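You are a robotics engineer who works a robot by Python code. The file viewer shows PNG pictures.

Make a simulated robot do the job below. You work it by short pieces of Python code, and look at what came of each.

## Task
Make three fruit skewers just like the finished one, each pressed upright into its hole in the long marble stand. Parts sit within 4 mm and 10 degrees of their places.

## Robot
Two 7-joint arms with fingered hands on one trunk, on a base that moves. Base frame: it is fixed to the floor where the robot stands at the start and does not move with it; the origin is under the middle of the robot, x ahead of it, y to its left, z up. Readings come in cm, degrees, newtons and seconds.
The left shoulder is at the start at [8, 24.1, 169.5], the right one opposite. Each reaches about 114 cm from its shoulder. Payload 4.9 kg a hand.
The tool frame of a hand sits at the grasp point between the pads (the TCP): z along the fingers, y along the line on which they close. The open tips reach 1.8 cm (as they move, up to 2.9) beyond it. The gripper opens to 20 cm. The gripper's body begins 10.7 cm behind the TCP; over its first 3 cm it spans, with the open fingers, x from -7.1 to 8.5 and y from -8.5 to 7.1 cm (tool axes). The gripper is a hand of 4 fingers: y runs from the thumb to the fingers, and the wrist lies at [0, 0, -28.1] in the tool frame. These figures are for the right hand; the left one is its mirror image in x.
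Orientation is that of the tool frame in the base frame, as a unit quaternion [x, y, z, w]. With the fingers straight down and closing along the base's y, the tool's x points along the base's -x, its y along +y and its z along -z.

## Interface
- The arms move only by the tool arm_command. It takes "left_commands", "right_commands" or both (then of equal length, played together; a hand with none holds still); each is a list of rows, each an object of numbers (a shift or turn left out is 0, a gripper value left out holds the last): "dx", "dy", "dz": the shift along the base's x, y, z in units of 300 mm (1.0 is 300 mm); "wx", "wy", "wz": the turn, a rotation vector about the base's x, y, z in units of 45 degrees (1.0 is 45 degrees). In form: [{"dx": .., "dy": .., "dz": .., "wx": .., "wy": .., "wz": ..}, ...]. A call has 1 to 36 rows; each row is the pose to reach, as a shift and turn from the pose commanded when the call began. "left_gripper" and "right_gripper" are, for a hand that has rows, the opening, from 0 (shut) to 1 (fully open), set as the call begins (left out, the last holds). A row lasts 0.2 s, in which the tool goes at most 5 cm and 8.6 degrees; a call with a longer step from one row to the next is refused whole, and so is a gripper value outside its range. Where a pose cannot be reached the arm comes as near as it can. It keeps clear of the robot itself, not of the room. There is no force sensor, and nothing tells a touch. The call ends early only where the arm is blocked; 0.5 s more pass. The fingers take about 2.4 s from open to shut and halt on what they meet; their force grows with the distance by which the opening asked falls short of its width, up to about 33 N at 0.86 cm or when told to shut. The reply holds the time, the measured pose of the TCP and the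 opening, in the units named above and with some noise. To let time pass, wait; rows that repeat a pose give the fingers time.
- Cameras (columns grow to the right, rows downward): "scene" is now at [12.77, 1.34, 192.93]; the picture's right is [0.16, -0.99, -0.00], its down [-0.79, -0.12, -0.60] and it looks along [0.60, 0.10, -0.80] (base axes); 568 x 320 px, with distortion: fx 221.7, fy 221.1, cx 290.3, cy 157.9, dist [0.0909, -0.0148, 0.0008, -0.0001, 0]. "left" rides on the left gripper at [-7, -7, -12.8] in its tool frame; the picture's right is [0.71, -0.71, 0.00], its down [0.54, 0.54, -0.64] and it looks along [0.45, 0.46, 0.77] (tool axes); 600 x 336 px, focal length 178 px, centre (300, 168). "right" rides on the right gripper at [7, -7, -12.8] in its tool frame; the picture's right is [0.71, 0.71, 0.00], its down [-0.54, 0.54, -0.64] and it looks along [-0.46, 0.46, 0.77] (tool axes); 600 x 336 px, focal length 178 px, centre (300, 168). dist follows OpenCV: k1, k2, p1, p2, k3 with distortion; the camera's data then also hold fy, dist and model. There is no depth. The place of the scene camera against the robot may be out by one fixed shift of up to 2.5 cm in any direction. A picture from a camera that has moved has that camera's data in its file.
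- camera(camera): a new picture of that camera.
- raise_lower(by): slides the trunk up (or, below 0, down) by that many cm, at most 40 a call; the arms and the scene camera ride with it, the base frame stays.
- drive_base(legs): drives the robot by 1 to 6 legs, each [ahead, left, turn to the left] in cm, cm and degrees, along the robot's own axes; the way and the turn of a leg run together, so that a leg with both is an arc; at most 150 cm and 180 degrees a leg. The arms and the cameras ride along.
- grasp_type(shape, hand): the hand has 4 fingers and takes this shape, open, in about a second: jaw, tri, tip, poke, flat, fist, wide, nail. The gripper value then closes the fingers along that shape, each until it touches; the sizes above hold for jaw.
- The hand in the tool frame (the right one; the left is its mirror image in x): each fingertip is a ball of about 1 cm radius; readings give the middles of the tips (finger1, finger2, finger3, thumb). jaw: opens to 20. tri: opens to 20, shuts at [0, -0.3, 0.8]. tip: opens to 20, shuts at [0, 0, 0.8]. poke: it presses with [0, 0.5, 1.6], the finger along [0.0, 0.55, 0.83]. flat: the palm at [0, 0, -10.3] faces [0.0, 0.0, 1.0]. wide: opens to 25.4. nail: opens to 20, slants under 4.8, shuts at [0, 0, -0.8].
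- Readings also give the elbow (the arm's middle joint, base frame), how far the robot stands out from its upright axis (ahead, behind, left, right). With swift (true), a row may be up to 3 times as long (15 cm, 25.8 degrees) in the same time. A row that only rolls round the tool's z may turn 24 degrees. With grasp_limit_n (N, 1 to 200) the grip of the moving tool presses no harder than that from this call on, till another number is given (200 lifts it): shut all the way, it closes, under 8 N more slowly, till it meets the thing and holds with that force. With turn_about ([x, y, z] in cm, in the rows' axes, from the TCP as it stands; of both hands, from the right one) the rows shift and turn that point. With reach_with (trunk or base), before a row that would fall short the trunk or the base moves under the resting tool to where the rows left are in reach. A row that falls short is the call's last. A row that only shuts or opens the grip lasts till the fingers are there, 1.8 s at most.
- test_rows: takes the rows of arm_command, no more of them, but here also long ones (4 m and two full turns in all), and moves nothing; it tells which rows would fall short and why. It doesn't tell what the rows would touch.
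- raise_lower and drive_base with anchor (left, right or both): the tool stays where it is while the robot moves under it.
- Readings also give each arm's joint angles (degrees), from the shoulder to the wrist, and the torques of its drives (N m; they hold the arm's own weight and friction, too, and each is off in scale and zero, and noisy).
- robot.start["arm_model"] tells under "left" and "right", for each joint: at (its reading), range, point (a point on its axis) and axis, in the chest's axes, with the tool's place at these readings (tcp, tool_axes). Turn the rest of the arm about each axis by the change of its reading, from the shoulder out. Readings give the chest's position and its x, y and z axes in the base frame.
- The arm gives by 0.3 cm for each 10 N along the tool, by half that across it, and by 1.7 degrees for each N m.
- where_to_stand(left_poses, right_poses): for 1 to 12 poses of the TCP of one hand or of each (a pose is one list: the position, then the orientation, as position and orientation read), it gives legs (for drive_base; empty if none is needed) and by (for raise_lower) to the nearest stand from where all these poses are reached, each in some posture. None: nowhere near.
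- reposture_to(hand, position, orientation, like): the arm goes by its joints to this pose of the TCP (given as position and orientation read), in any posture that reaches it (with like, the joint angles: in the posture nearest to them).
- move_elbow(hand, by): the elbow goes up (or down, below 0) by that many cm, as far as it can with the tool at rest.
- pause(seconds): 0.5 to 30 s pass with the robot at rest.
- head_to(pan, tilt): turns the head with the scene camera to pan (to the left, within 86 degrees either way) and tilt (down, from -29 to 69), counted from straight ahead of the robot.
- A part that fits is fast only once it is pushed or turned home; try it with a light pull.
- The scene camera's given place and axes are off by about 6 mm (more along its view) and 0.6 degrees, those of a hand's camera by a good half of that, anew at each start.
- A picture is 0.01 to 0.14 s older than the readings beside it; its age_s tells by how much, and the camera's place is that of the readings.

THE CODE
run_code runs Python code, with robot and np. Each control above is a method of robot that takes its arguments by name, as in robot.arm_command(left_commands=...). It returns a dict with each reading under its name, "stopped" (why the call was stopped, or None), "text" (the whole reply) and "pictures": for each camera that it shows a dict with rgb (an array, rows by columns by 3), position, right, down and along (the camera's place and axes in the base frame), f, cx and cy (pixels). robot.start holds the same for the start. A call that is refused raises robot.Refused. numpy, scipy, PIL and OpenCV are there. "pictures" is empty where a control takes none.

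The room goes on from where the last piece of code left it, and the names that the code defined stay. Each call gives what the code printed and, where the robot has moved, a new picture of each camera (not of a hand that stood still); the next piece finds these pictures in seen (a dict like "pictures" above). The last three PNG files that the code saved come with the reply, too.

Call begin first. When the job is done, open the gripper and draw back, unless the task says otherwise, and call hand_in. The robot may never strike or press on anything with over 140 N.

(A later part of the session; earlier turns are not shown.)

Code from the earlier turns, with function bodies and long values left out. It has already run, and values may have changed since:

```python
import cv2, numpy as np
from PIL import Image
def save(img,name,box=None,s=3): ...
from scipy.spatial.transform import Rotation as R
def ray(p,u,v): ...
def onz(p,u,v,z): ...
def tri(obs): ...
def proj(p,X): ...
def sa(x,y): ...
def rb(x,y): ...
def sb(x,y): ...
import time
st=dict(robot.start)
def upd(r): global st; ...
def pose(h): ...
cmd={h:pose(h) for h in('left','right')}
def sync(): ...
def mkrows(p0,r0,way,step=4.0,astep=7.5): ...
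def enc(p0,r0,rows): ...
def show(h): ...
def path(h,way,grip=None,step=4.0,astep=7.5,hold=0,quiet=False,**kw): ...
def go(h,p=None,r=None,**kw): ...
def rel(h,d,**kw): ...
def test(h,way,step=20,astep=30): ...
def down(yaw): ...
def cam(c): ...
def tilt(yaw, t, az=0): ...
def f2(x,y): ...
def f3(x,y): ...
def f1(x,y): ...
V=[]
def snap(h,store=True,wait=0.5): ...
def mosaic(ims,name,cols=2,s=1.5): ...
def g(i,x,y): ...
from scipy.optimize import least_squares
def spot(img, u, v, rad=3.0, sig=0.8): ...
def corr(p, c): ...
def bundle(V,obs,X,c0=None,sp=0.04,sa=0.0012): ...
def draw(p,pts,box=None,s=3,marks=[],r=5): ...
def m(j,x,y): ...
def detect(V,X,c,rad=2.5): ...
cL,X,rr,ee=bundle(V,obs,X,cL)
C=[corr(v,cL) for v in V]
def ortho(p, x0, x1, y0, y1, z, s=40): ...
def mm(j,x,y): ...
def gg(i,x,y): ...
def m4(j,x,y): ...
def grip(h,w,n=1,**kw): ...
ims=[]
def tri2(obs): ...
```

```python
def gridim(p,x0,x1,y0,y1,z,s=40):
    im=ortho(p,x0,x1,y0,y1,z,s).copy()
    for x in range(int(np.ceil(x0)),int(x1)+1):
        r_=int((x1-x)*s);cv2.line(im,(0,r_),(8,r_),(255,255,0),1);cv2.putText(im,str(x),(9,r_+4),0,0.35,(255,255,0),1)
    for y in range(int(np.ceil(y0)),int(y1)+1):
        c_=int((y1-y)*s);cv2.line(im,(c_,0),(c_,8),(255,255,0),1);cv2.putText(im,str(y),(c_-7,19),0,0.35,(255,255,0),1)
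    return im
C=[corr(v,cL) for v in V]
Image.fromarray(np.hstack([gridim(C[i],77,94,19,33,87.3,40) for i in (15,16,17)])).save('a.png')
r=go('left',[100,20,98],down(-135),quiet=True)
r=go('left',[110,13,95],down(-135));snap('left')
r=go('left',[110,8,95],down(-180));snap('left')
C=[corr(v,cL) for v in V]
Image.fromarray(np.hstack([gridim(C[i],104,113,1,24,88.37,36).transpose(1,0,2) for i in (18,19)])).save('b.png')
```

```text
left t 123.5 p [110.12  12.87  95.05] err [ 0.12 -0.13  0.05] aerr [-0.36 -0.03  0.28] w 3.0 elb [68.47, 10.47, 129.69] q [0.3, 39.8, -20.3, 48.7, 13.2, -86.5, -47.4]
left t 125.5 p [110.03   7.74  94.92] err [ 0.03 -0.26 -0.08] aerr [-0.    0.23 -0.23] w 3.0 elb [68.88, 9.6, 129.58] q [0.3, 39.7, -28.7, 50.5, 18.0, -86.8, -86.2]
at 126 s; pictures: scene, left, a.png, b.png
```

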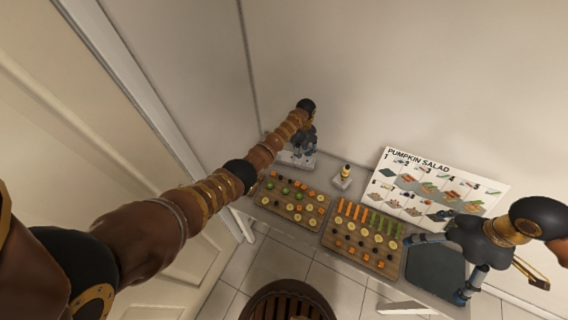

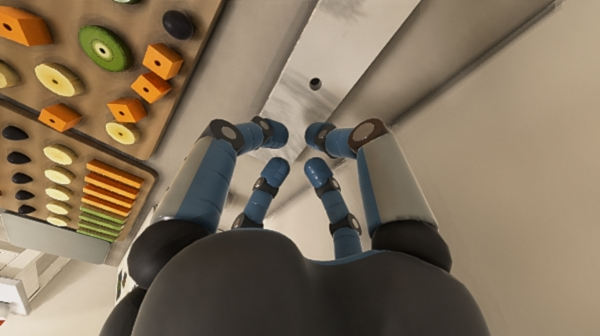

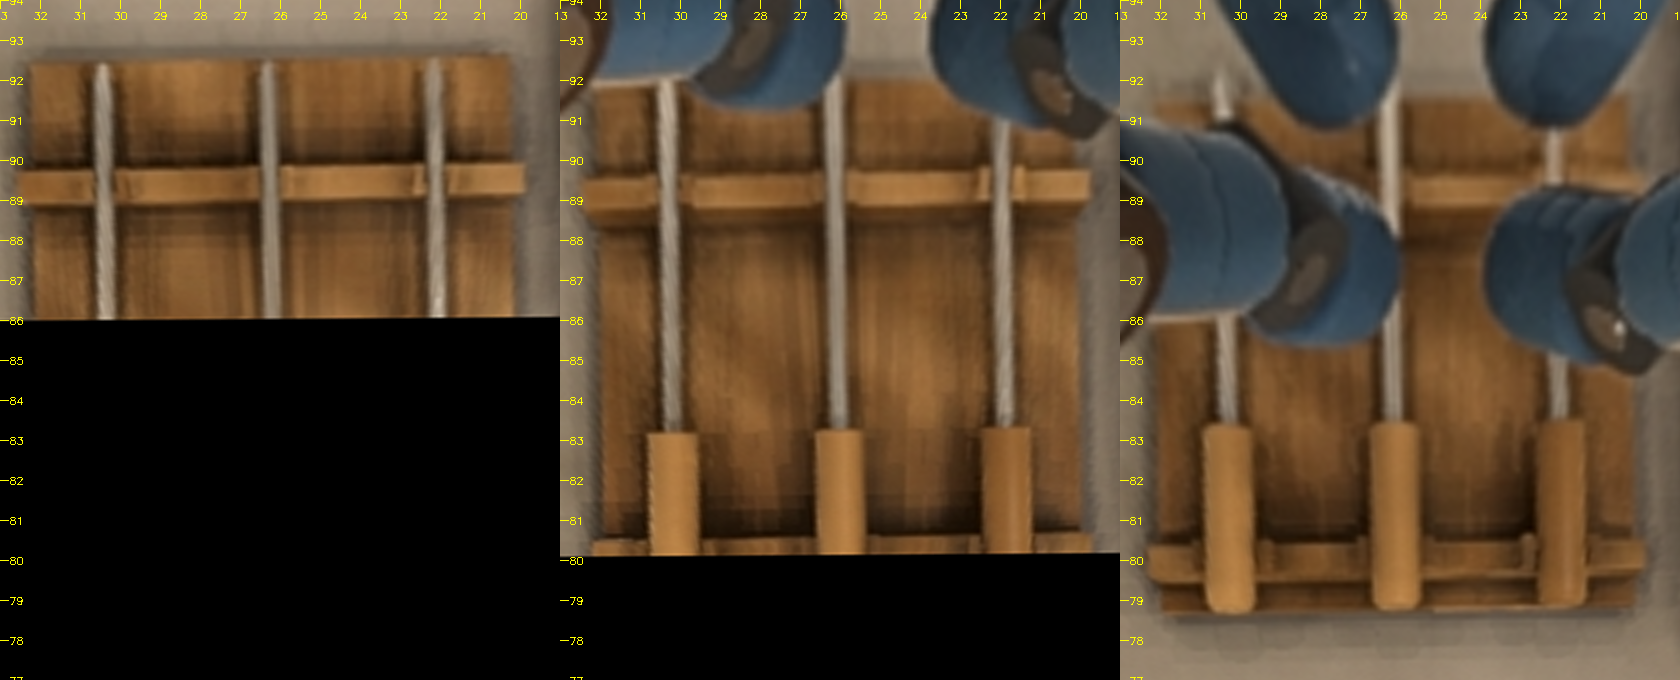

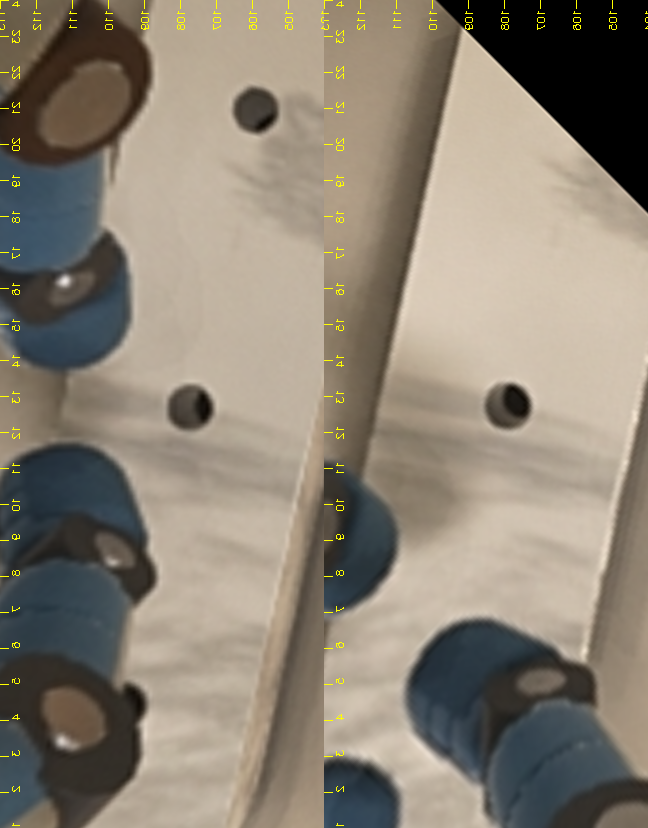

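```python
r=path('left',[([105,6,104],down(-160)),([90,-3,104],down(-135))])
r=go('right',[82,-48,114],grip=3/20)
h=np.radians(st['robot x, y, heading'][2]);d=np.array([46,-20.5])-st['robot x, y, heading'][:2]
leg=[float(d@[np.cos(h),np.sin(h)]),float(d@[-np.sin(h),np.cos(h)]),0]
r=upd(robot.drive_base(legs=[leg,[0,0,17.0]]));sync();show('left');show('right');print(st['robot x, y, heading'],st['chest position'])
r=upd(robot.head_to(pan=-3,tilt=55))
p=snap('left');q=corr(p,cL)
for k,x in X.items():
    u,w=proj(q,x)
    if 8<u<592 and 6<w<115:
        s=spot(p['rgb'],u,w,3,0.9)
        if s: print(k,np.array(s[:2])-[u,w])
```

```text
left t 128.2 p [ 89.75  -2.9  103.9 ] err [-0.25  0.1  -0.1 ] aerr [0.   0.   0.18] w 3.0 elb [50.92, 3.87, 118.96] q [-1.3, 11.6, -24.7, 104.4, 5.3, -114.6, -34.5]
right t 129.1 p [ 81.92 -47.97 114.02] err [-0.08  0.03  0.02] aerr [-0.1  -0.13 -0.11] w 16.58 elb [63.1, -84.76, 145.71] q [98.3, 72.0, -119.2, 143.7, 56.0, -88.6, -39.4]
left t 131.9 p [ 90.    14.5  104.09] err [0. 0. 0.] aerr [0. 0. 0.] w 3.0 elb [50.7, 9.46, 118.15] q [-1.3, 11.7, -24.7, 104.7, 5.5, -115.1, -34.5]
right t 131.9 p [ 95.68 -30.92 114.11] err [0. 0. 0.] aerr [0. 0. 0.] w 2.88 elb [88.31, -71.65, 145.66] q [98.3, 72.0, -119.1, 143.6, 56.2, -88.5, -39.6]
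[46.44, -20.42, 34.7] [46.64, -20.54, 161.4]
B3 [0.34 0.77]
B4 [0.87 0.8 ]
B5 [0.79 0.64]
B6 [0.37 0.03]
C1 [0.95 0.81]
C2 [0.73 0.78]
C3 [0.71 0.36]
C4 [0.59 0.3 ]
C5 [0.58 0.3 ]
K1 [0.59 0.34]
K2 [0.51 0.27]
K3 [0.45 0.04]
at 134 s; pictures: scene, right, left
```

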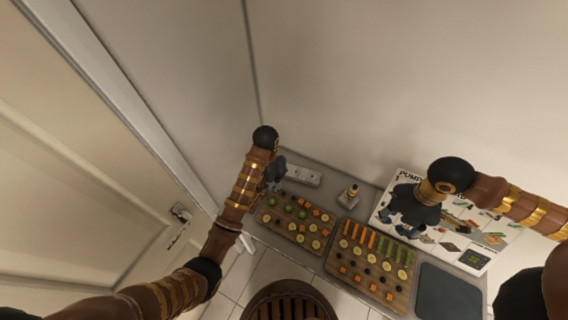

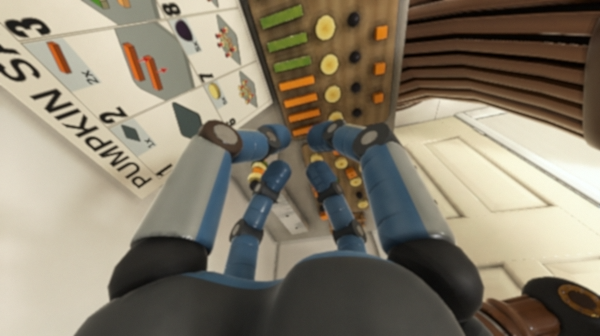

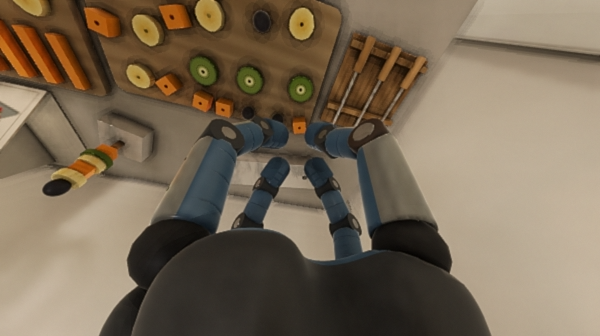

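```python
r=go('left',[78,14,100],down(-125))
if st['left_elbow'][1]<20: r=go('left',[66,14,97],down(-125))
if st['left_elbow'][1]<20: r=go('left',[62,14,95],down(-125))
VR=[]
def rsnap():
    p=snap('right',store=False);VR.append(p);return p
r=go('right',[93,-12,112],down(35));
r=go('right',[93,0,106],down(45));rsnap()
r=go('right',[93,10,102],down(45));rsnap()
```

```text
left t 134.9 p [77.95 14.01 99.94] err [-0.05  0.01 -0.06] aerr [ 0.11 -0.2  -0.08] w 3.0 elb [39.47, 2.08, 116.7] q [3.7, -5.8, -21.9, 117.3, -2.4, -111.6, -52.4]
left t 136.3 p [65.96 14.1  97.21] err [-0.04  0.1   0.21] aerr [ 0.11 -0.2  -0.08] w 3.0 elb [29.57, -5.44, 118.39] q [4.9, -22.3, -13.2, 127.0, -5.2, -104.8, -63.6]
left t 137.3 p [61.97 14.07 95.27] err [-0.03  0.07  0.27] aerr [ 0.11 -0.2  -0.08] w 3.0 elb [26.33, -7.54, 119.87] q [4.9, -27.6, -9.4, 127.7, -4.5, -100.1, -67.0]
right t 138.8 p [ 93.11 -12.32 111.71] err [ 0.11 -0.32 -0.29] aerr [-0.36  0.01  0.06] w 2.95 elb [99.38, -53.36, 136.21] q [68.4, 57.6, -111.5, 134.2, 52.5, -99.0, -21.3]
right t 140.8 p [ 92.86  -0.08 105.51] err [-0.14 -0.08 -0.49] aerr [-0.09  0.21 -0.08] w 2.95 elb [101.61, -40.64, 133.26] q [49.1, 53.1, -106.6, 117.0, 50.2, -94.1, -28.2]
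right t 142.5 p [ 92.58   9.89 101.71] err [-0.42 -0.11 -0.29] aerr [-0.3   0.12 -0.08] w 2.95 elb [100.63, -30.74, 132.39] q [33.1, 50.4, -98.8, 101.1, 49.6, -90.6, -29.3]
at 143 s; pictures: scene, right, left
```

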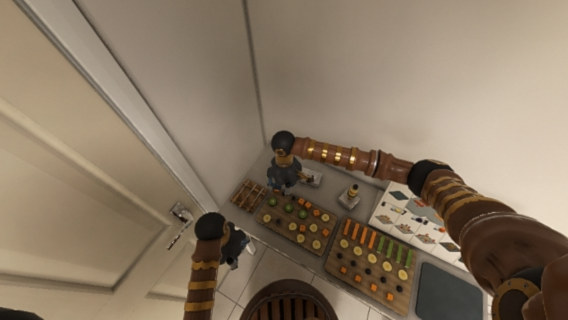

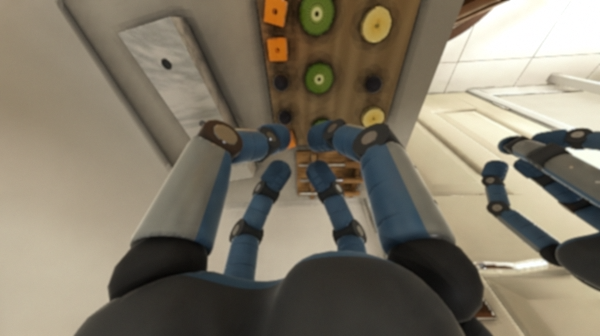

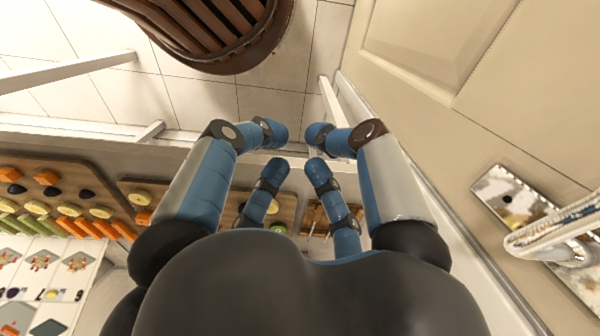

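```python
r=go('right',[94,4,102],down(0));rsnap()
r=go('right',[92,3,102],down(-45));rsnap()
r=go('right',[93,12,100],down(-45));rsnap()
mosaic([draw(corr(v,np.zeros(6)),X.values(),(150,0,450,130),3) for v in VR],'a.png',2,1)
```

```text
right t 144.6 p [ 93.92   3.98 101.94] err [-0.08 -0.02 -0.06] aerr [-0.11  0.11 -0.11] w 2.95 elb [95.28, -37.6, 127.02] q [46.3, 40.4, -97.8, 108.0, 40.5, -98.6, 6.2]
right t 146.7 p [ 91.88   2.91 101.99] err [-0.12 -0.09 -0.01] aerr [-0.17  0.19 -0.18] w 2.95 elb [87.51, -37.34, 121.52] q [50.6, 27.7, -92.9, 110.7, 29.1, -107.1, 41.8]
right t 148.4 p [ 93.26  12.08 100.23] err [0.26 0.08 0.23] aerr [-0.12  0.3   0.08] w 2.95 elb [90.74, -28.78, 124.08] q [28.8, 32.7, -79.3, 95.8, 32.8, -100.8, 44.9]
at 149 s; pictures: scene, right, a.png
```

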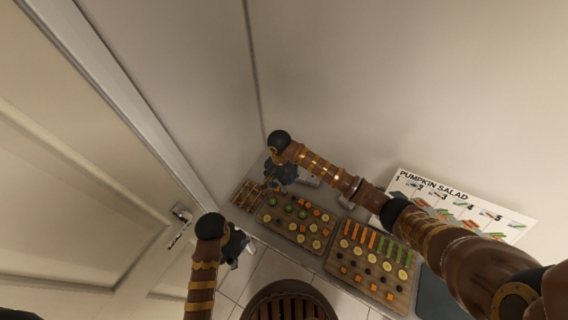

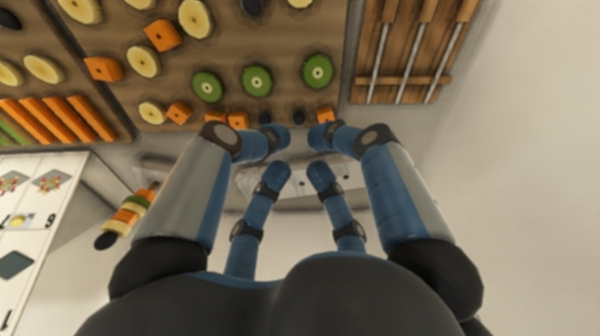

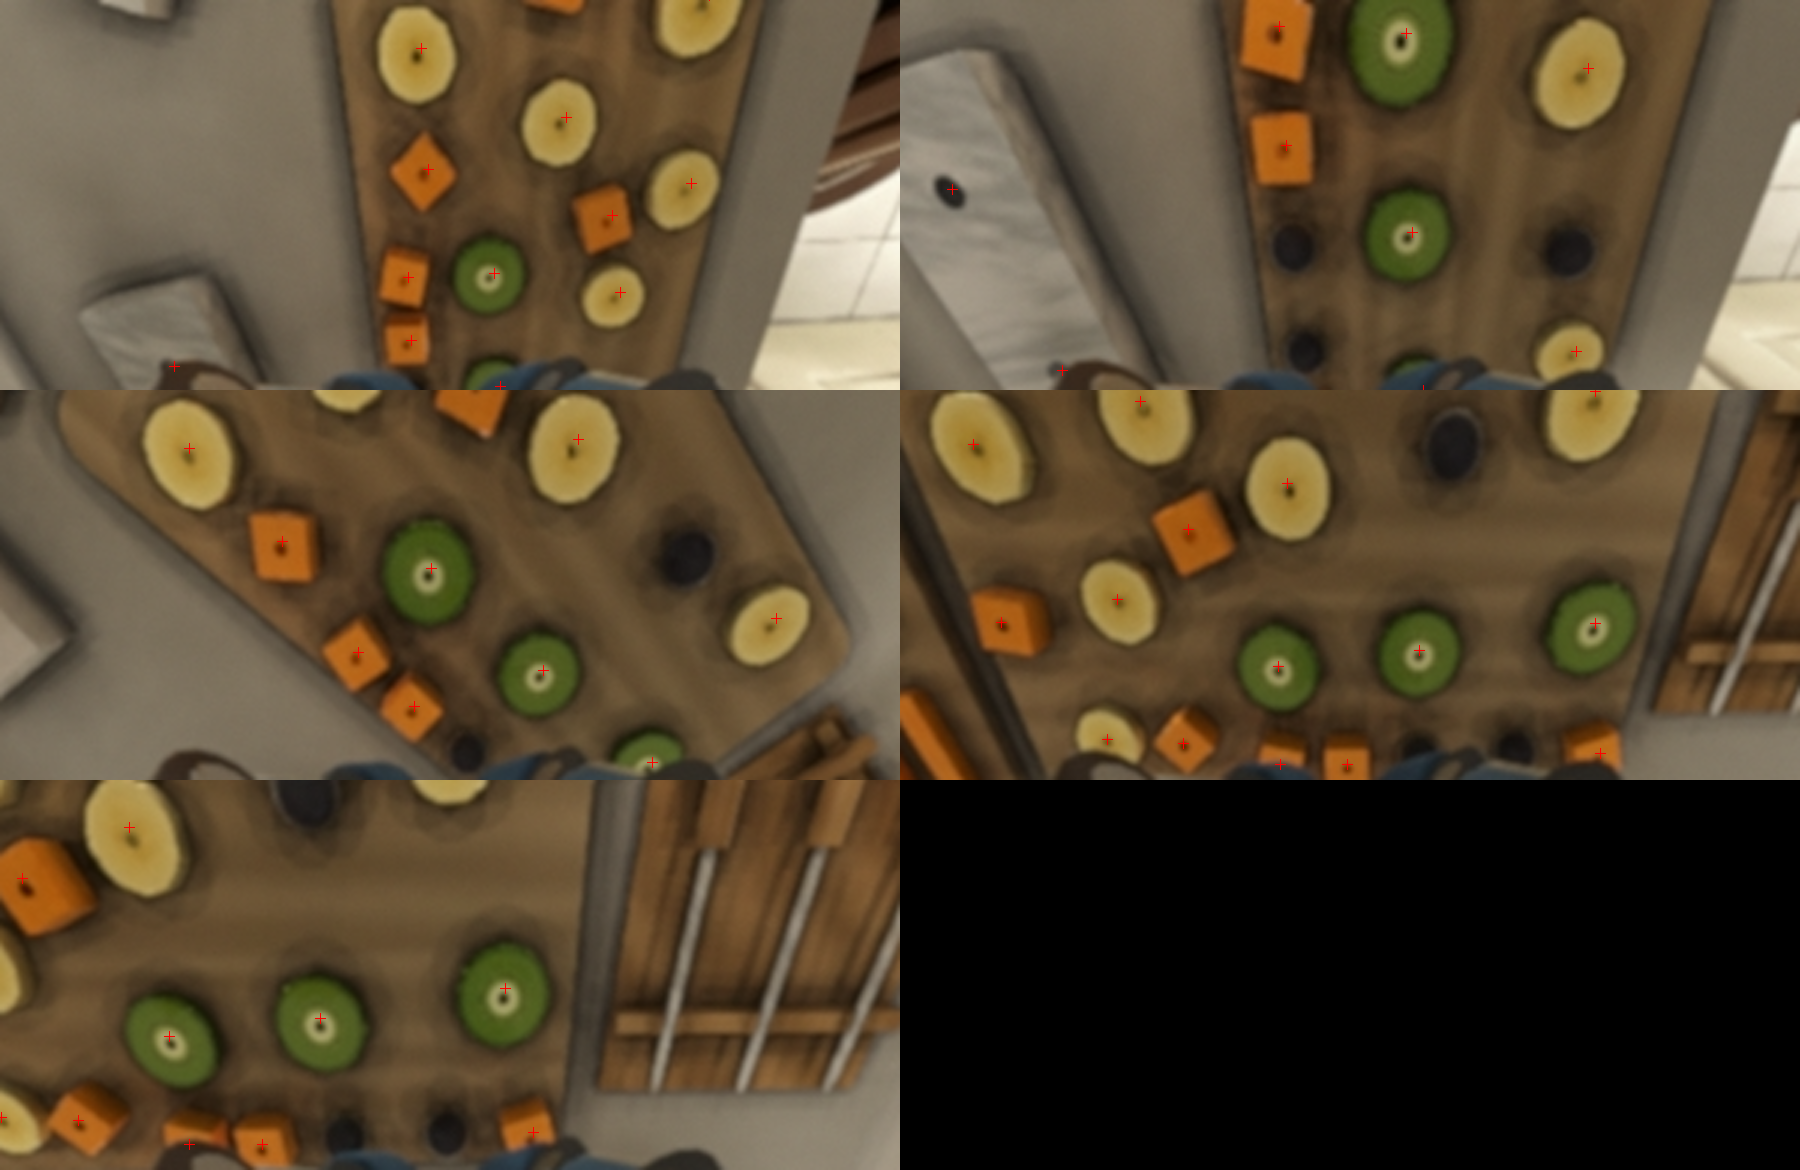

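```python
def det1(p,c,X,rad=3,vmax=113,off=(0,0)):
    q=corr(p,c);o=[]
    for k,x in X.items():
        u,w=proj(q,x)
        if not(8<u<592 and 6<w<vmax): continue
        dist=(x-q['position'])@q['along']
        s=spot(p['rgb'],u+off[0],w+off[1],rad,max(0.9,(0.6 if k[0]=='H' else 0.2)*177.6/dist*0.62))
        if s and s[2]>2: o.append((k,s[0],s[1]))
    return o
def fitc(Vs,c0,off=(0,0),rad=3.5):
    ob=[(i,)+o for i,v in enumerate(Vs) for o in det1(v,c0,X,rad,off=off)]
    def res(x):
        e=x[6:].reshape(-1,6);cs=[corr(v,x[:6]+e[i]) for i,v in enumerate(Vs)]
        return np.concatenate([(proj(cs[i],X[k])-[u,w])/0.2 for i,k,u,w in ob]+[x[:3]/0.007,x[3:6]/0.5,(e[:,:3]/0.0012).ravel(),(e[:,3:]/0.04).ravel()])
    s=least_squares(res,np.r_[c0,np.zeros(6*len(Vs))],loss='soft_l1',x_scale='jac')
    r=s.fun[:2*len(ob)]*.2;print(len(ob),'rms',np.sqrt((r**2).mean()),np.abs(r).max(),np.degrees(s.x[:3]),s.x[3:6])
    e=s.x[6:].reshape(-1,6);print(np.c_[np.degrees(e[:,:3]),e[:,3:]])
    return s.x[:6]
cR=fitc(VR,np.zeros(6),(-0.5,2));cR=fitc(VR,cR,rad=2)
CC={'left':cL,'right':cR}
# skewer axis height: lateral place of shaft in rectified views
def shafty(q,x0,x1,y,z):
    im=ortho(q,x0,x1,y-1.2,y+1.2,z,50).astype(float)
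    pr=(im[...,2]/(im[...,0]+1)).mean(0);ys=y+1.2-(np.arange(len(pr))+.5)/50
    w=np.clip(pr-(pr.max()+np.median(pr))/2,0,None);return (w*ys).sum()/w.sum()
vs=[corr(v,cL) for v in (V[2],V[7],V[10],V[14],V[16],V[20])]+[corr(VR[-1],cR)]
for y in (22.05,26.15,30.3):
    obs_=[]
    for q in vs:
        yy=shafty(q,85,88,y,87.3);obs_.append(((y-q['position'][1])/(q['position'][2]-87.3),yy))
    o=np.array(obs_);k=np.polyfit(o[:,0],o[:,1],1);print(o.T,'dz',k[0],'y',k[1])
```

```text
38 rms 0.16060068742462133 0.5024611402055257 [ 0.12  0.2  -0.23] [ 0.11 -0.15 -0.19]
[[-0.02  0.08  0.01  0.07  0.01  0.  ]
 [-0.04  0.06  0.04  0.02  0.04  0.01]
 [ 0.03  0.   -0.    0.01 -0.02 -0.  ]
 [-0.03 -0.05 -0.05 -0.12  0.01  0.02]
 [ 0.08 -0.1  -0.01 -0.03 -0.05 -0.04]]
35 rms 0.15751387809549772 0.49414832985792145 [ 0.22  0.22 -0.22] [ 0.1  -0.11 -0.17]
[[-0.02  0.08  0.01  0.07  0.02  0.01]
 [-0.04  0.06  0.04  0.02  0.04  0.  ]
 [ 0.03  0.01  0.    0.01 -0.02 -0.  ]
 [-0.03 -0.05 -0.04 -0.11  0.01  0.02]
 [ 0.1  -0.09 -0.02 -0.03 -0.05 -0.04]]
[[ 0.05  0.59  0.87  0.56 -0.16  0.34  0.38]
 [22.07 21.83 21.72 21.84 21.9  22.01 22.  ]] dz -0.24105325042503098 y 22.001488090791245
[[ 0.17  0.71  1.01  0.69  0.04  0.47  0.54]
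 [26.24 25.93 25.94 25.96 26.08 26.17 26.17]] dz -0.26470444480552807 y 26.2066551306035
[[ 0.29  0.83  1.15  0.83  0.24  0.61  0.7 ]
 [30.41 30.38 30.38 30.64 30.24 30.35 30.34]] dz 0.14951240009183375 y 30.292276705746378
at 149 s; pictures: none, as the robot has not moved
```

```python
def meas(h,n=5):
    ps=[];qs=[];ts=[]
    for i in range(n):
        upd(robot.camera(camera=h));ps.append(st[h+'_position']);qs.append(st[h+'_orientation']);ts.append(st[h+'_fingertips'])
    meas.ps=np.array(ps);meas.qs=R.from_quat(qs);meas.tips=np.mean(ts,0)
    return meas.ps.mean(0),meas.qs.mean()
r=go('right',[85.9,21.95,94],down(-45),grip=3.2/20)
t0=time.time();p_,r_=meas('right',10);print(time.time()-t0,st['t'])
print(meas.ps.T,'\n',np.degrees((meas.qs*r_.inv()).as_rotvec()).T, meas.tips)
def fine(h,p,r=None,tol=0.04,atol=0.25,n=4,quiet=False,**kw):
    p=np.array(p,float)
    if r is None: r=goal[h][1]
    goal[h]=(p,r)
    for i in range(n):
        mp,mr=meas(h,4);e=p-mp;ea=r*mr.inv()
        if np.abs(e).max()<tol and np.degrees(ea.magnitude())<atol: break
        rr_=go(h,cmd[h][0]+e,(ea*cmd[h][1]) if np.degrees(ea.magnitude())>atol*0.6 else cmd[h][1],quiet=True,hold=1,**kw)
        if rr_.get('stopped'): break
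    else:
        mp,mr=meas(h,4);e=p-mp;ea=r*mr.inv()
    if not quiet: print(h,'fine it',i,'p',mp,'res',e,np.degrees(ea.as_rotvec()),'cmd-meas',cmd[h][0]-mp,'elb',st[h+'_elbow'])
    return mp,mr
goal={}
fine('right',[85.9,21.95,94],down(-45))
```

```text
right t 150.8 p [86.09 22.11 94.13] err [0.19 0.16 0.13] aerr [-0.17  0.19  0.08] w 3.12 elb [88.47, -19.56, 125.66] q [6.4, 35.8, -72.4, 77.7, 33.9, -90.0, 51.8]
6.651036262512207 150.8
[[86.09 86.09 86.09 86.09 86.09 86.09 86.09 86.09 86.09 86.09]
 [22.11 22.11 22.11 22.11 22.11 22.11 22.11 22.11 22.11 22.11]
 [94.13 94.13 94.13 94.13 94.13 94.13 94.13 94.13 94.13 94.13]] 
 [[ 0.  0.  0.  0.  0.  0.  0.  0.  0.  0.]
 [-0. -0. -0. -0. -0. -0. -0. -0. -0. -0.]
 [ 0.  0.  0.  0.  0.  0.  0.  0.  0.  0.]] [[ 2.52  0.05  0.78]
 [-0.04  2.65  0.85]
 [-2.53 -0.06  0.79]
 [-0.08 -2.44  0.79]]
right fine it 3 p [85.8  21.68 94.04] res [ 0.1   0.27 -0.04] [-0.41 -0.08 -0.08] cmd-meas [-0.11  0.01  0.  ] elb [88.81, -20.14, 125.61]
at 153 s; pictures: scene, right
```

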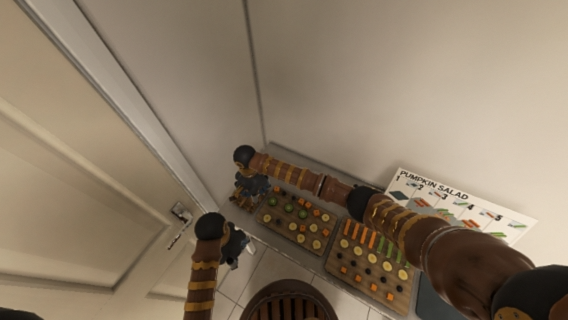

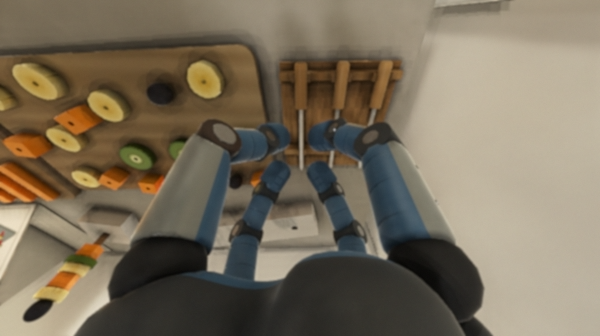

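```python
def log(h,tag=''):
    p,r=pose(h);print(tag,st['t'],(p-cmd[h][0]),np.degrees((r*cmd[h][1].inv()).as_rotvec()),st['chest position'],st['robot x, y, heading'])
for i in range(5):
    upd(robot.pause(seconds=0.5));log('right')
for d in [0.1,0.1,0.1,0.1,-0.1,-0.1,-0.1,-0.1]:
    rel('right',[0,d,0],quiet=True);log('right',str(d));upd(robot.pause(seconds=1));log('right','   ')
```

```text
153.4 [0.15 0.02 0.01] [0.04 0.1  0.28] [46.53, -20.25, 161.32] [46.44, -20.43, 34.7]
 153.9 [0.14 0.01 0.  ] [0.04 0.1  0.28] [46.53, -20.26, 161.32] [46.44, -20.43, 34.7]
 154.4 [0.14 0.   0.  ] [0.04 0.1  0.28] [46.53, -20.26, 161.32] [46.44, -20.43, 34.7]
 154.9 [0.14 0.01 0.01] [0.04 0.1  0.28] [46.53, -20.26, 161.32] [46.44, -20.43, 34.7]
 155.4 [0.14 0.   0.01] [0.04 0.1  0.28] [46.53, -20.26, 161.32] [46.44, -20.43, 34.7]
0.1 155.9 [-0.05 -0.01  0.05] [-0.11  0.04  0.28] [46.53, -20.26, 161.32] [46.44, -20.43, 34.7]
    156.9 [-0.05 -0.02  0.04] [-0.06  0.15  0.18] [46.53, -20.26, 161.32] [46.44, -20.43, 34.7]
0.1 157.3 [-0.02 -0.04 -0.08] [0.04 0.1  0.28] [46.53, -20.26, 161.32] [46.44, -20.43, 34.7]
    158.3 [-0.01 -0.06 -0.08] [-0.06  0.15  0.18] [46.53, -20.26, 161.32] [46.44, -20.43, 34.7]
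0.1 158.9 [-0.06 -0.09 -0.06] [0.04 0.1  0.39] [46.53, -20.26, 161.32] [46.44, -20.43, 34.7]
    159.9 [-0.05 -0.09 -0.06] [-0.06  0.15  0.28] [46.53, -20.26, 161.32] [46.44, -20.43, 34.7]
0.1 160.4 [0.16 0.   0.05] [-0.06  0.15  0.28] [46.53, -20.26, 161.32] [46.44, -20.43, 34.7]
    161.4 [ 0.15 -0.01  0.05] [-0.06  0.15  0.28] [46.53, -20.26, 161.32] [46.44, -20.43, 34.7]
-0.1 161.9 [ 0.02 -0.01  0.01] [-0.06  0.15  0.28] [46.53, -20.25, 161.32] [46.44, -20.43, 34.7]
    162.9 [0.02 0.01 0.01] [-0.06  0.15  0.28] [46.53, -20.26, 161.32] [46.44, -20.43, 34.7]
-0.1 163.2 [0.03 0.11 0.01] [-0.06  0.15  0.28] [46.53, -20.26, 161.32] [46.44, -20.43, 34.7]
    164.2 [0.02 0.11 0.01] [-0.06  0.15  0.28] [46.53, -20.26, 161.32] [46.44, -20.43, 34.7]
-0.1 164.6 [0.06 0.   0.01] [-0.06  0.15  0.28] [46.53, -20.26, 161.32] [46.44, -20.43, 34.7]
    165.6 [0.06 0.01 0.03] [-0.06  0.15  0.28] [46.53, -20.26, 161.32] [46.44, -20.43, 34.7]
-0.1 166.1 [ 0.19  0.02 -0.06] [-0.06  0.15  0.28] [46.53, -20.26, 161.32] [46.44, -20.43, 34.7]
    167.1 [ 0.18  0.03 -0.06] [-0.06  0.15  0.28] [46.53, -20.26, 161.32] [46.44, -20.43, 34.7]
at 167 s; pictures: scene
```

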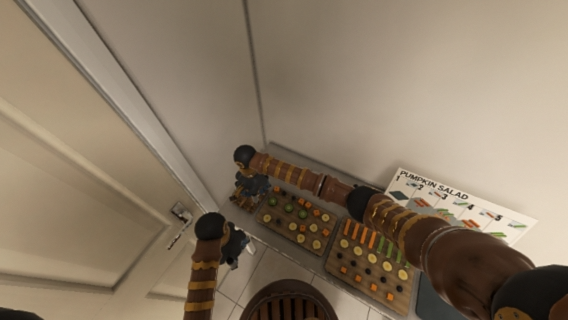

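```python
rec=[]
for d in [0,0.1,0.1,-0.1,-0.1,0.0,0.0,0.3,-0.3,0.05]:
    rel('right',[0,d,0],quiet=True);p=snap('right',store=False);q=corr(p,cR)
    e=[]
    for k in ['B6','B3','K2']:
        u,v=proj(q,X[k]);s=spot(p['rgb'],u,v,3,1.1);e.append(onz(q,s[0],s[1],X[k][2])-X[k])
    e=np.mean(e,0)
    rec.append(np.r_[(p['tp']-cmd['right'][0]),e[:2]])
rec=np.array(rec);print(rec);print(rec.std(0))
print(np.corrcoef(rec[:,0],rec[:,3])[0,1],np.corrcoef(rec[:,1],rec[:,4])[0,1])
```

```text
Traceback (most recent call last):
  File "code30", line 7, in <module>
    u,v=proj(q,X[k]);s=spot(p['rgb'],u,v,3,1.1);e.append(onz(q,s[0],s[1],X[k][2])-X[k])
                                                               ~^^^
TypeError: 'NoneType' object is not subscriptable
at 169 s; pictures: scene
```

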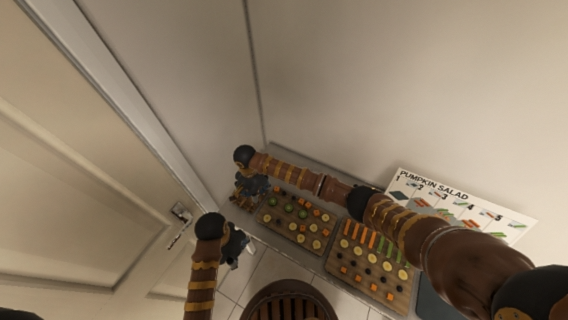

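```python
def ctr(q,k,rad=2.3,s=30):
    x=X[k];im=ortho(q,x[0]-rad,x[0]+rad,x[1]-rad,x[1]+rad,x[2],s).astype(float)
    g_=im[...,1];w=np.clip((g_-np.percentile(g_,30))/(np.percentile(g_,85)-np.percentile(g_,30))-0.4,0,0.3)
    ii,jj=np.mgrid[:w.shape[0],:w.shape[1]];w*=((ii-rad*s)**2+(jj-rad*s)**2<(rad*s)**2)
    return np.array([rad-((w*ii).sum()/w.sum()+.5)/s,rad-((w*jj).sum()/w.sum()+.5)/s])
rec=[]
for d in [0,0.1,0.1,-0.1,-0.1,0.0,0.0,0.3,-0.3,0.05,0.05,-0.1]:
    rel('right',[0,d,0],quiet=True);p=snap('right',store=False);q=corr(p,cR)
    rec.append(np.r_[(p['tp']-cmd['right'][0]),ctr(q,'B6'),ctr(q,'B3')])
rec=np.array(rec);np.set_printoptions(precision=3);print(rec);print(rec.std(0));np.set_printoptions(precision=2)
```

```text
[[ 0.24  -0.02  -0.01   0.055  0.106  0.082  0.091]
 [ 0.12  -0.04  -0.06  -0.079  0.179 -0.064  0.23 ]
 [ 0.13   0.08  -0.16   0.027  0.096  0.042  0.068]
 [ 0.09  -0.01   0.     0.027  0.173  0.036  0.255]
 [ 0.09   0.1    0.     0.025  0.163  0.039  0.247]
 [ 0.09   0.1    0.     0.026  0.171  0.036  0.256]
 [ 0.09   0.1    0.     0.027  0.164  0.041  0.246]
 [-0.1   -0.08  -0.15   0.081  0.151  0.128  0.153]
 [ 0.08   0.07  -0.02  -0.033  0.297 -0.036  0.386]
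 [ 0.09   0.01  -0.01  -0.04   0.305 -0.039  0.398]
 [ 0.1    0.01  -0.18  -0.045  0.106 -0.043  0.163]
 [ 0.13   0.02  -0.15   0.01   0.098  0.037  0.122]]
[0.072 0.058 0.072 0.044 0.067 0.054 0.1  ]
at 180 s; pictures: scene
```

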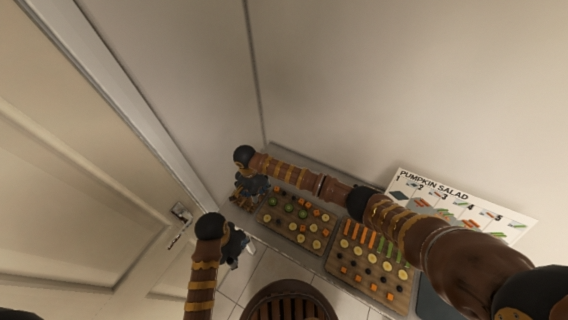

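```python
CAMT={'left':(np.array([-7.,-7,-12.8]),),'right':(np.array([7.,-7,-12.8]),)}
def mount(Vs):
    ps=np.array([v['tr'].inv().apply(v['position']-v['tp']) for v in Vs])
    rs=R.concatenate([v['tr'].inv()*R.from_matrix(np.stack([v['right'],v['down'],v['along']],1)) for v in Vs])
    print(ps.mean(0),ps.std(0),np.degrees((rs*rs.mean().inv()).as_rotvec()).std(0))
    return ps.mean(0),rs.mean()
MT={'left':mount(V),'right':mount(VR)}
def at(p,tp,tr,h=None):
    h=h or p['hand'];q=dict(p);q['position']=tp+tr.apply(MT[h][0]);M=(tr*MT[h][1]).as_matrix();q['right'],q['down'],q['along']=M.T
    return corr(q,CC[h])
rec=[]
for d in [0.1,0.1,-0.1,-0.1,0.3,-0.3,0.05,0.05,-0.1,0.5,-0.5,0.2]:
    rel('right',[0,d,0],quiet=True);p=snap('right',store=False,wait=1);q=corr(p,cR);q2=at(p,*cmd['right'])
    rec.append(np.r_[d,(p['tp']-cmd['right'][0]),ctr(q,'B6'),ctr(q2,'B6'),ctr(q2,'B3')])
rec=np.array(rec);np.set_printoptions(precision=3);print(rec);print(rec.std(0));np.set_printoptions(precision=2)
```

```text
[ -7.04  -7.01 -12.83] [0.08 0.1  0.08] [0.09 0.1  0.09]
[  6.94  -6.99 -12.77] [0.13 0.04 0.08] [0.02 0.12 0.05]
[[ 0.1    0.04   0.04  -0.14   0.066  0.079 -0.195  0.014 -0.25   0.023]
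 [ 0.1   -0.04   0.01  -0.14   0.043  0.07  -0.156  0.065 -0.213  0.074]
 [-0.1   -0.03   0.08  -0.13   0.034  0.059 -0.179 -0.004 -0.226  0.02 ]
 [-0.1    0.02   0.01  -0.04  -0.077  0.192 -0.117 -0.013 -0.165  0.026]
 [ 0.3    0.06   0.05  -0.03   0.134  0.161 -0.142 -0.001 -0.218  0.014]
 [-0.3    0.07   0.15  -0.1   -0.042  0.14  -0.112  0.004 -0.158  0.039]
 [ 0.05   0.07   0.1   -0.1   -0.044  0.14  -0.112  0.053 -0.162  0.085]
 [ 0.05   0.19   0.03  -0.21  -0.064  0.096 -0.18   0.035 -0.214  0.012]
 [-0.1    0.07   0.06  -0.06   0.014  0.026 -0.227  0.026 -0.276  0.056]
 [ 0.5    0.09   0.14   0.04   0.004  0.149 -0.141  0.112 -0.221  0.213]
 [-0.5    0.18   0.01  -0.02  -0.016  0.134 -0.17   0.058 -0.234  0.134]
 [ 0.2    0.13  -0.04   0.07  -0.057  0.272 -0.213  0.162 -0.294  0.243]]
[0.254 0.068 0.054 0.077 0.059 0.064 0.037 0.05  0.041 0.075]
at 198 s; pictures: scene
```

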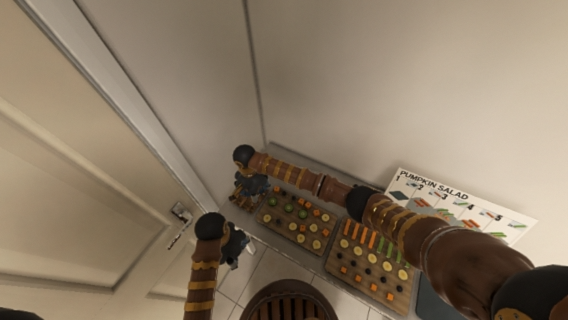

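```python
DT={'left':np.zeros(3),'right':np.array([0.1,0.0,-0.05])}
grip('right',2.6,3)
r=go('right',[85.7,21.97,90.5],down(-45));p=snap('right',store=False,wait=1);q=corr(p,cR)
def tipsw(p): return p['tp']+p['tr'].apply(p['tips'])
print(tipsw(p))
im=draw(q,[[x,21.97+(x-79)*0.008,87.2] for x in (78.75,83.3,85.8,89,92.4)],(220,40,380,220),5)
Image.fromarray(im).save('a.png')
```

```text
right t 199.9 p [85.98 21.86 90.48] err [ 0.28 -0.11 -0.02] aerr [-0.19 -0.17 -0.03] w 2.58 elb [88.06, -19.21, 125.62] q [5.1, 35.2, -73.4, 72.8, 33.5, -85.3, 51.3]
[[84.43 23.43 89.69]
 [87.47 23.41 89.63]
 [87.69 20.23 89.72]
 [84.38 20.21 89.68]]
at 201 s; pictures: scene, right, a.png
```

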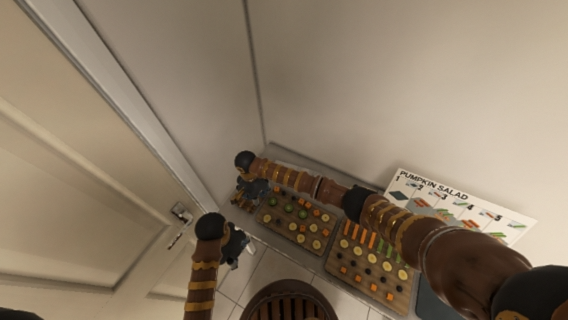

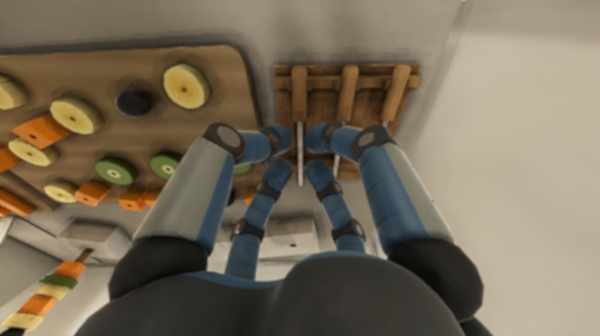

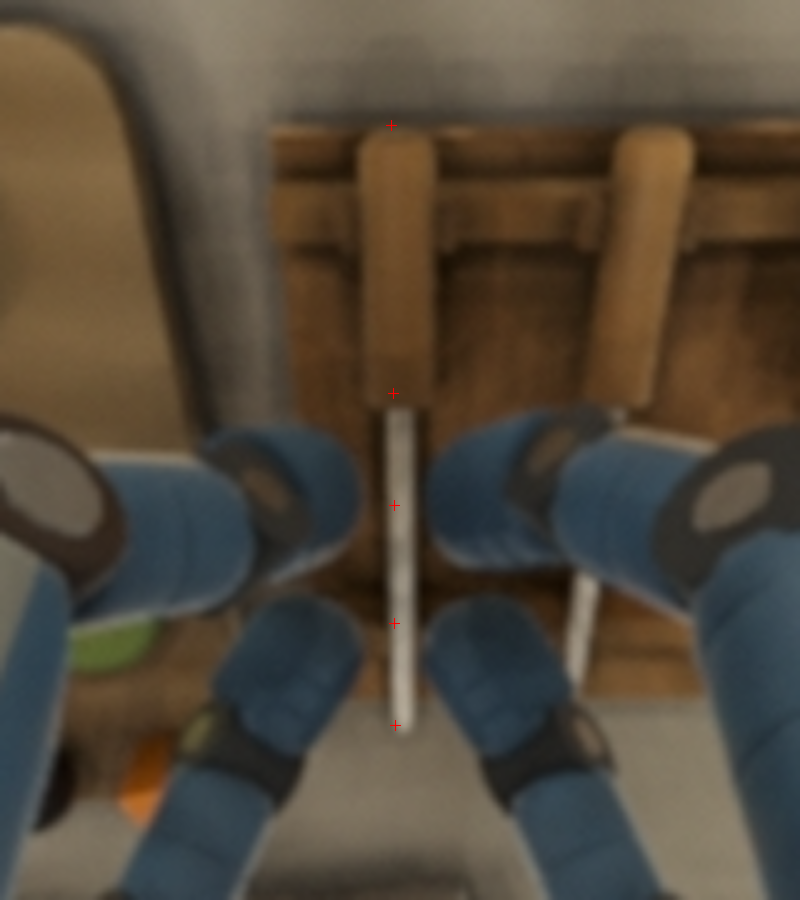

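```python
r=go('right',[85.62,22.1,88.0],down(-44.6),step=1.0);p=snap('right',store=False);print(tipsw(p))
i1=p['rgb']
grip('right',0,6,grasp_limit_n=15);p=snap('right',store=False);show('right');print(p['tips'])
mosaic([i1[40:220,220:380],p['rgb'][40:220,220:380]],'a.png',2,5)
```

```text
right t 202.0 p [85.86 21.97 87.83] err [ 0.24 -0.13 -0.17] aerr [-0.38  0.28  0.04] w 2.58 elb [87.54, -18.52, 125.58] q [3.1, 34.9, -72.7, 68.2, 33.6, -81.7, 49.8]
[[84.29 23.51 87.05]
 [87.33 23.52 86.98]
 [87.58 20.33 87.08]
 [84.27 20.29 87.05]]
right t 204.9 p [85.87 21.96 87.84] err [ 0.25 -0.14 -0.16] aerr [-0.32  0.13  0.04] w 0.79 elb [87.45, -18.5, 125.38] q [3.1, 34.9, -72.7, 68.3, 33.6, -81.7, 49.9]
[[ 1.19  0.02  0.75]
 [ 0.09  1.18  0.72]
 [-1.12 -0.08  0.71]
 [-0.03 -1.09  0.68]]
at 205 s; pictures: scene, right, a.png
```

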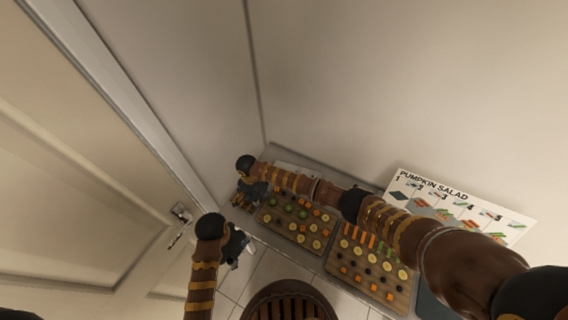

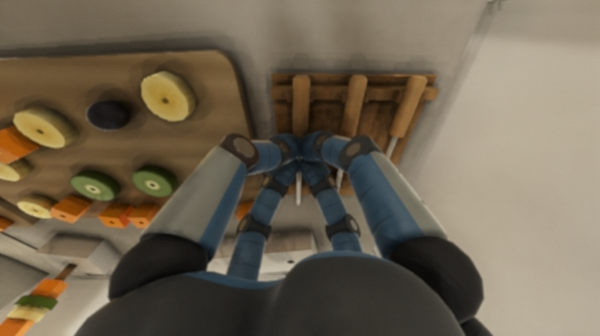

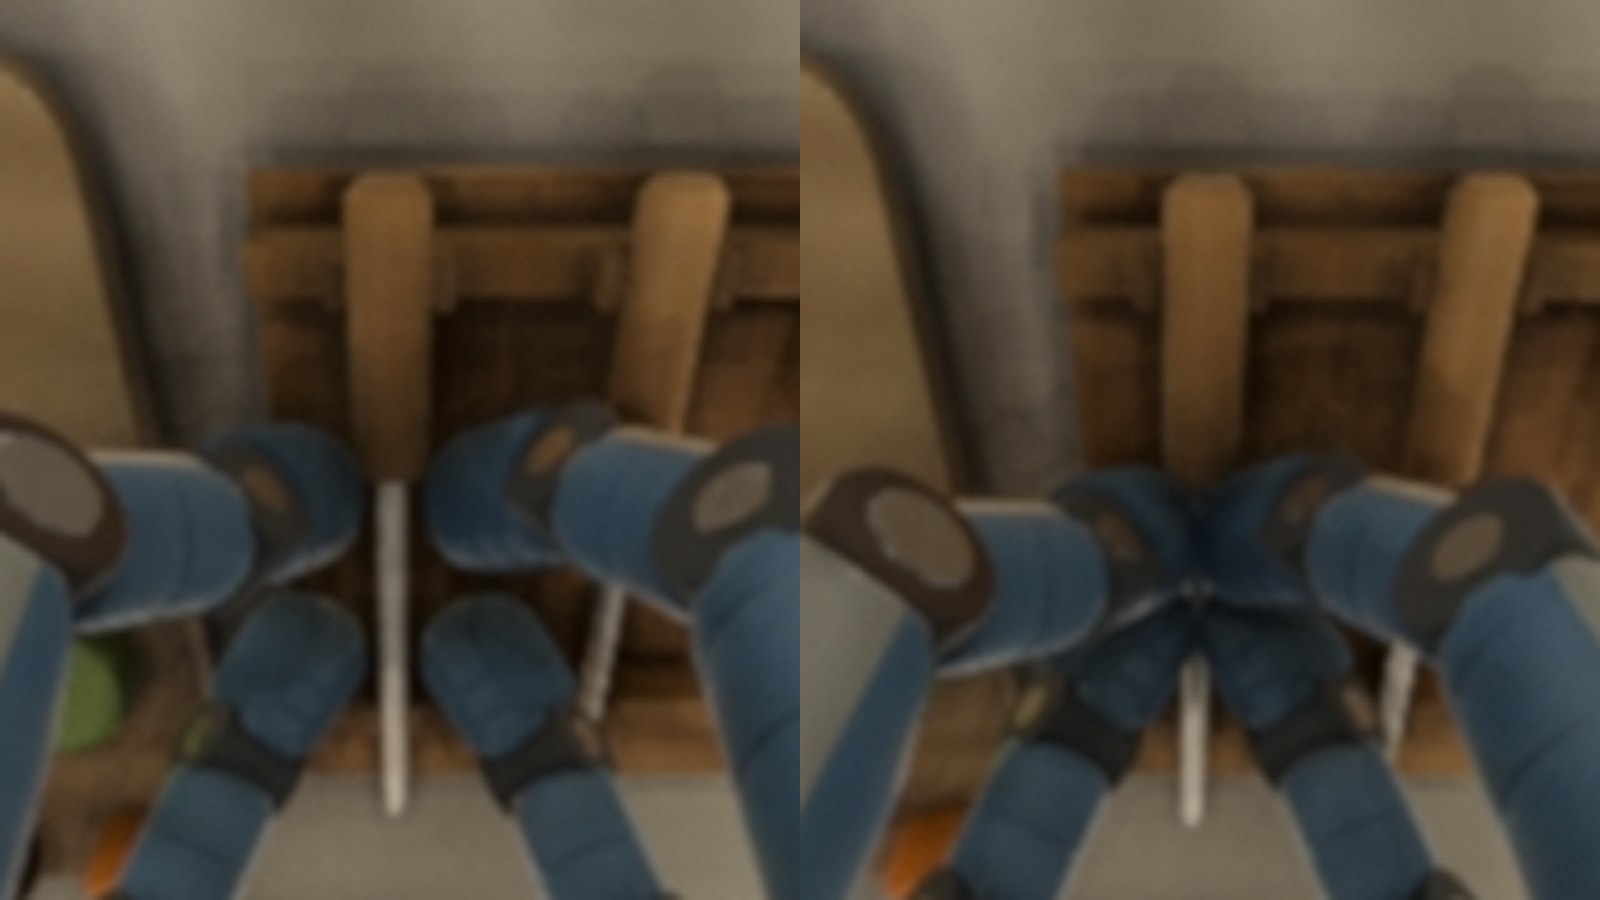

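```python
r=rel('right',[0,0,1.2],step=0.4);p=snap('right',store=False);i1=p['rgb']
r=rel('right',[0,0,2.0],step=0.6);p=snap('right',store=False);print(p['tips'])
mosaic([i1[40:220,220:380],p['rgb'][40:220,220:380]],'a.png',2,5)
```

```text
right t 206.1 p [85.79 22.05 89.01] err [ 0.17 -0.05 -0.19] aerr [-0.32  0.13  0.04] w 0.7 elb [87.3, -18.58, 125.46] q [3.7, 34.9, -72.6, 70.3, 33.4, -83.5, 50.4]
right t 207.8 p [85.67 22.21 91.12] err [ 0.05  0.11 -0.08] aerr [-0.15 -0.06 -0.07] w 0.7 elb [88.04, -19.13, 125.66] q [5.1, 35.7, -73.7, 73.5, 34.1, -85.8, 51.5]
[[ 1.21  0.01  0.69]
 [ 0.09  1.18  0.72]
 [-1.18 -0.08  0.73]
 [-0.01 -1.21  0.77]]
at 208 s; pictures: scene, right, a.png
```

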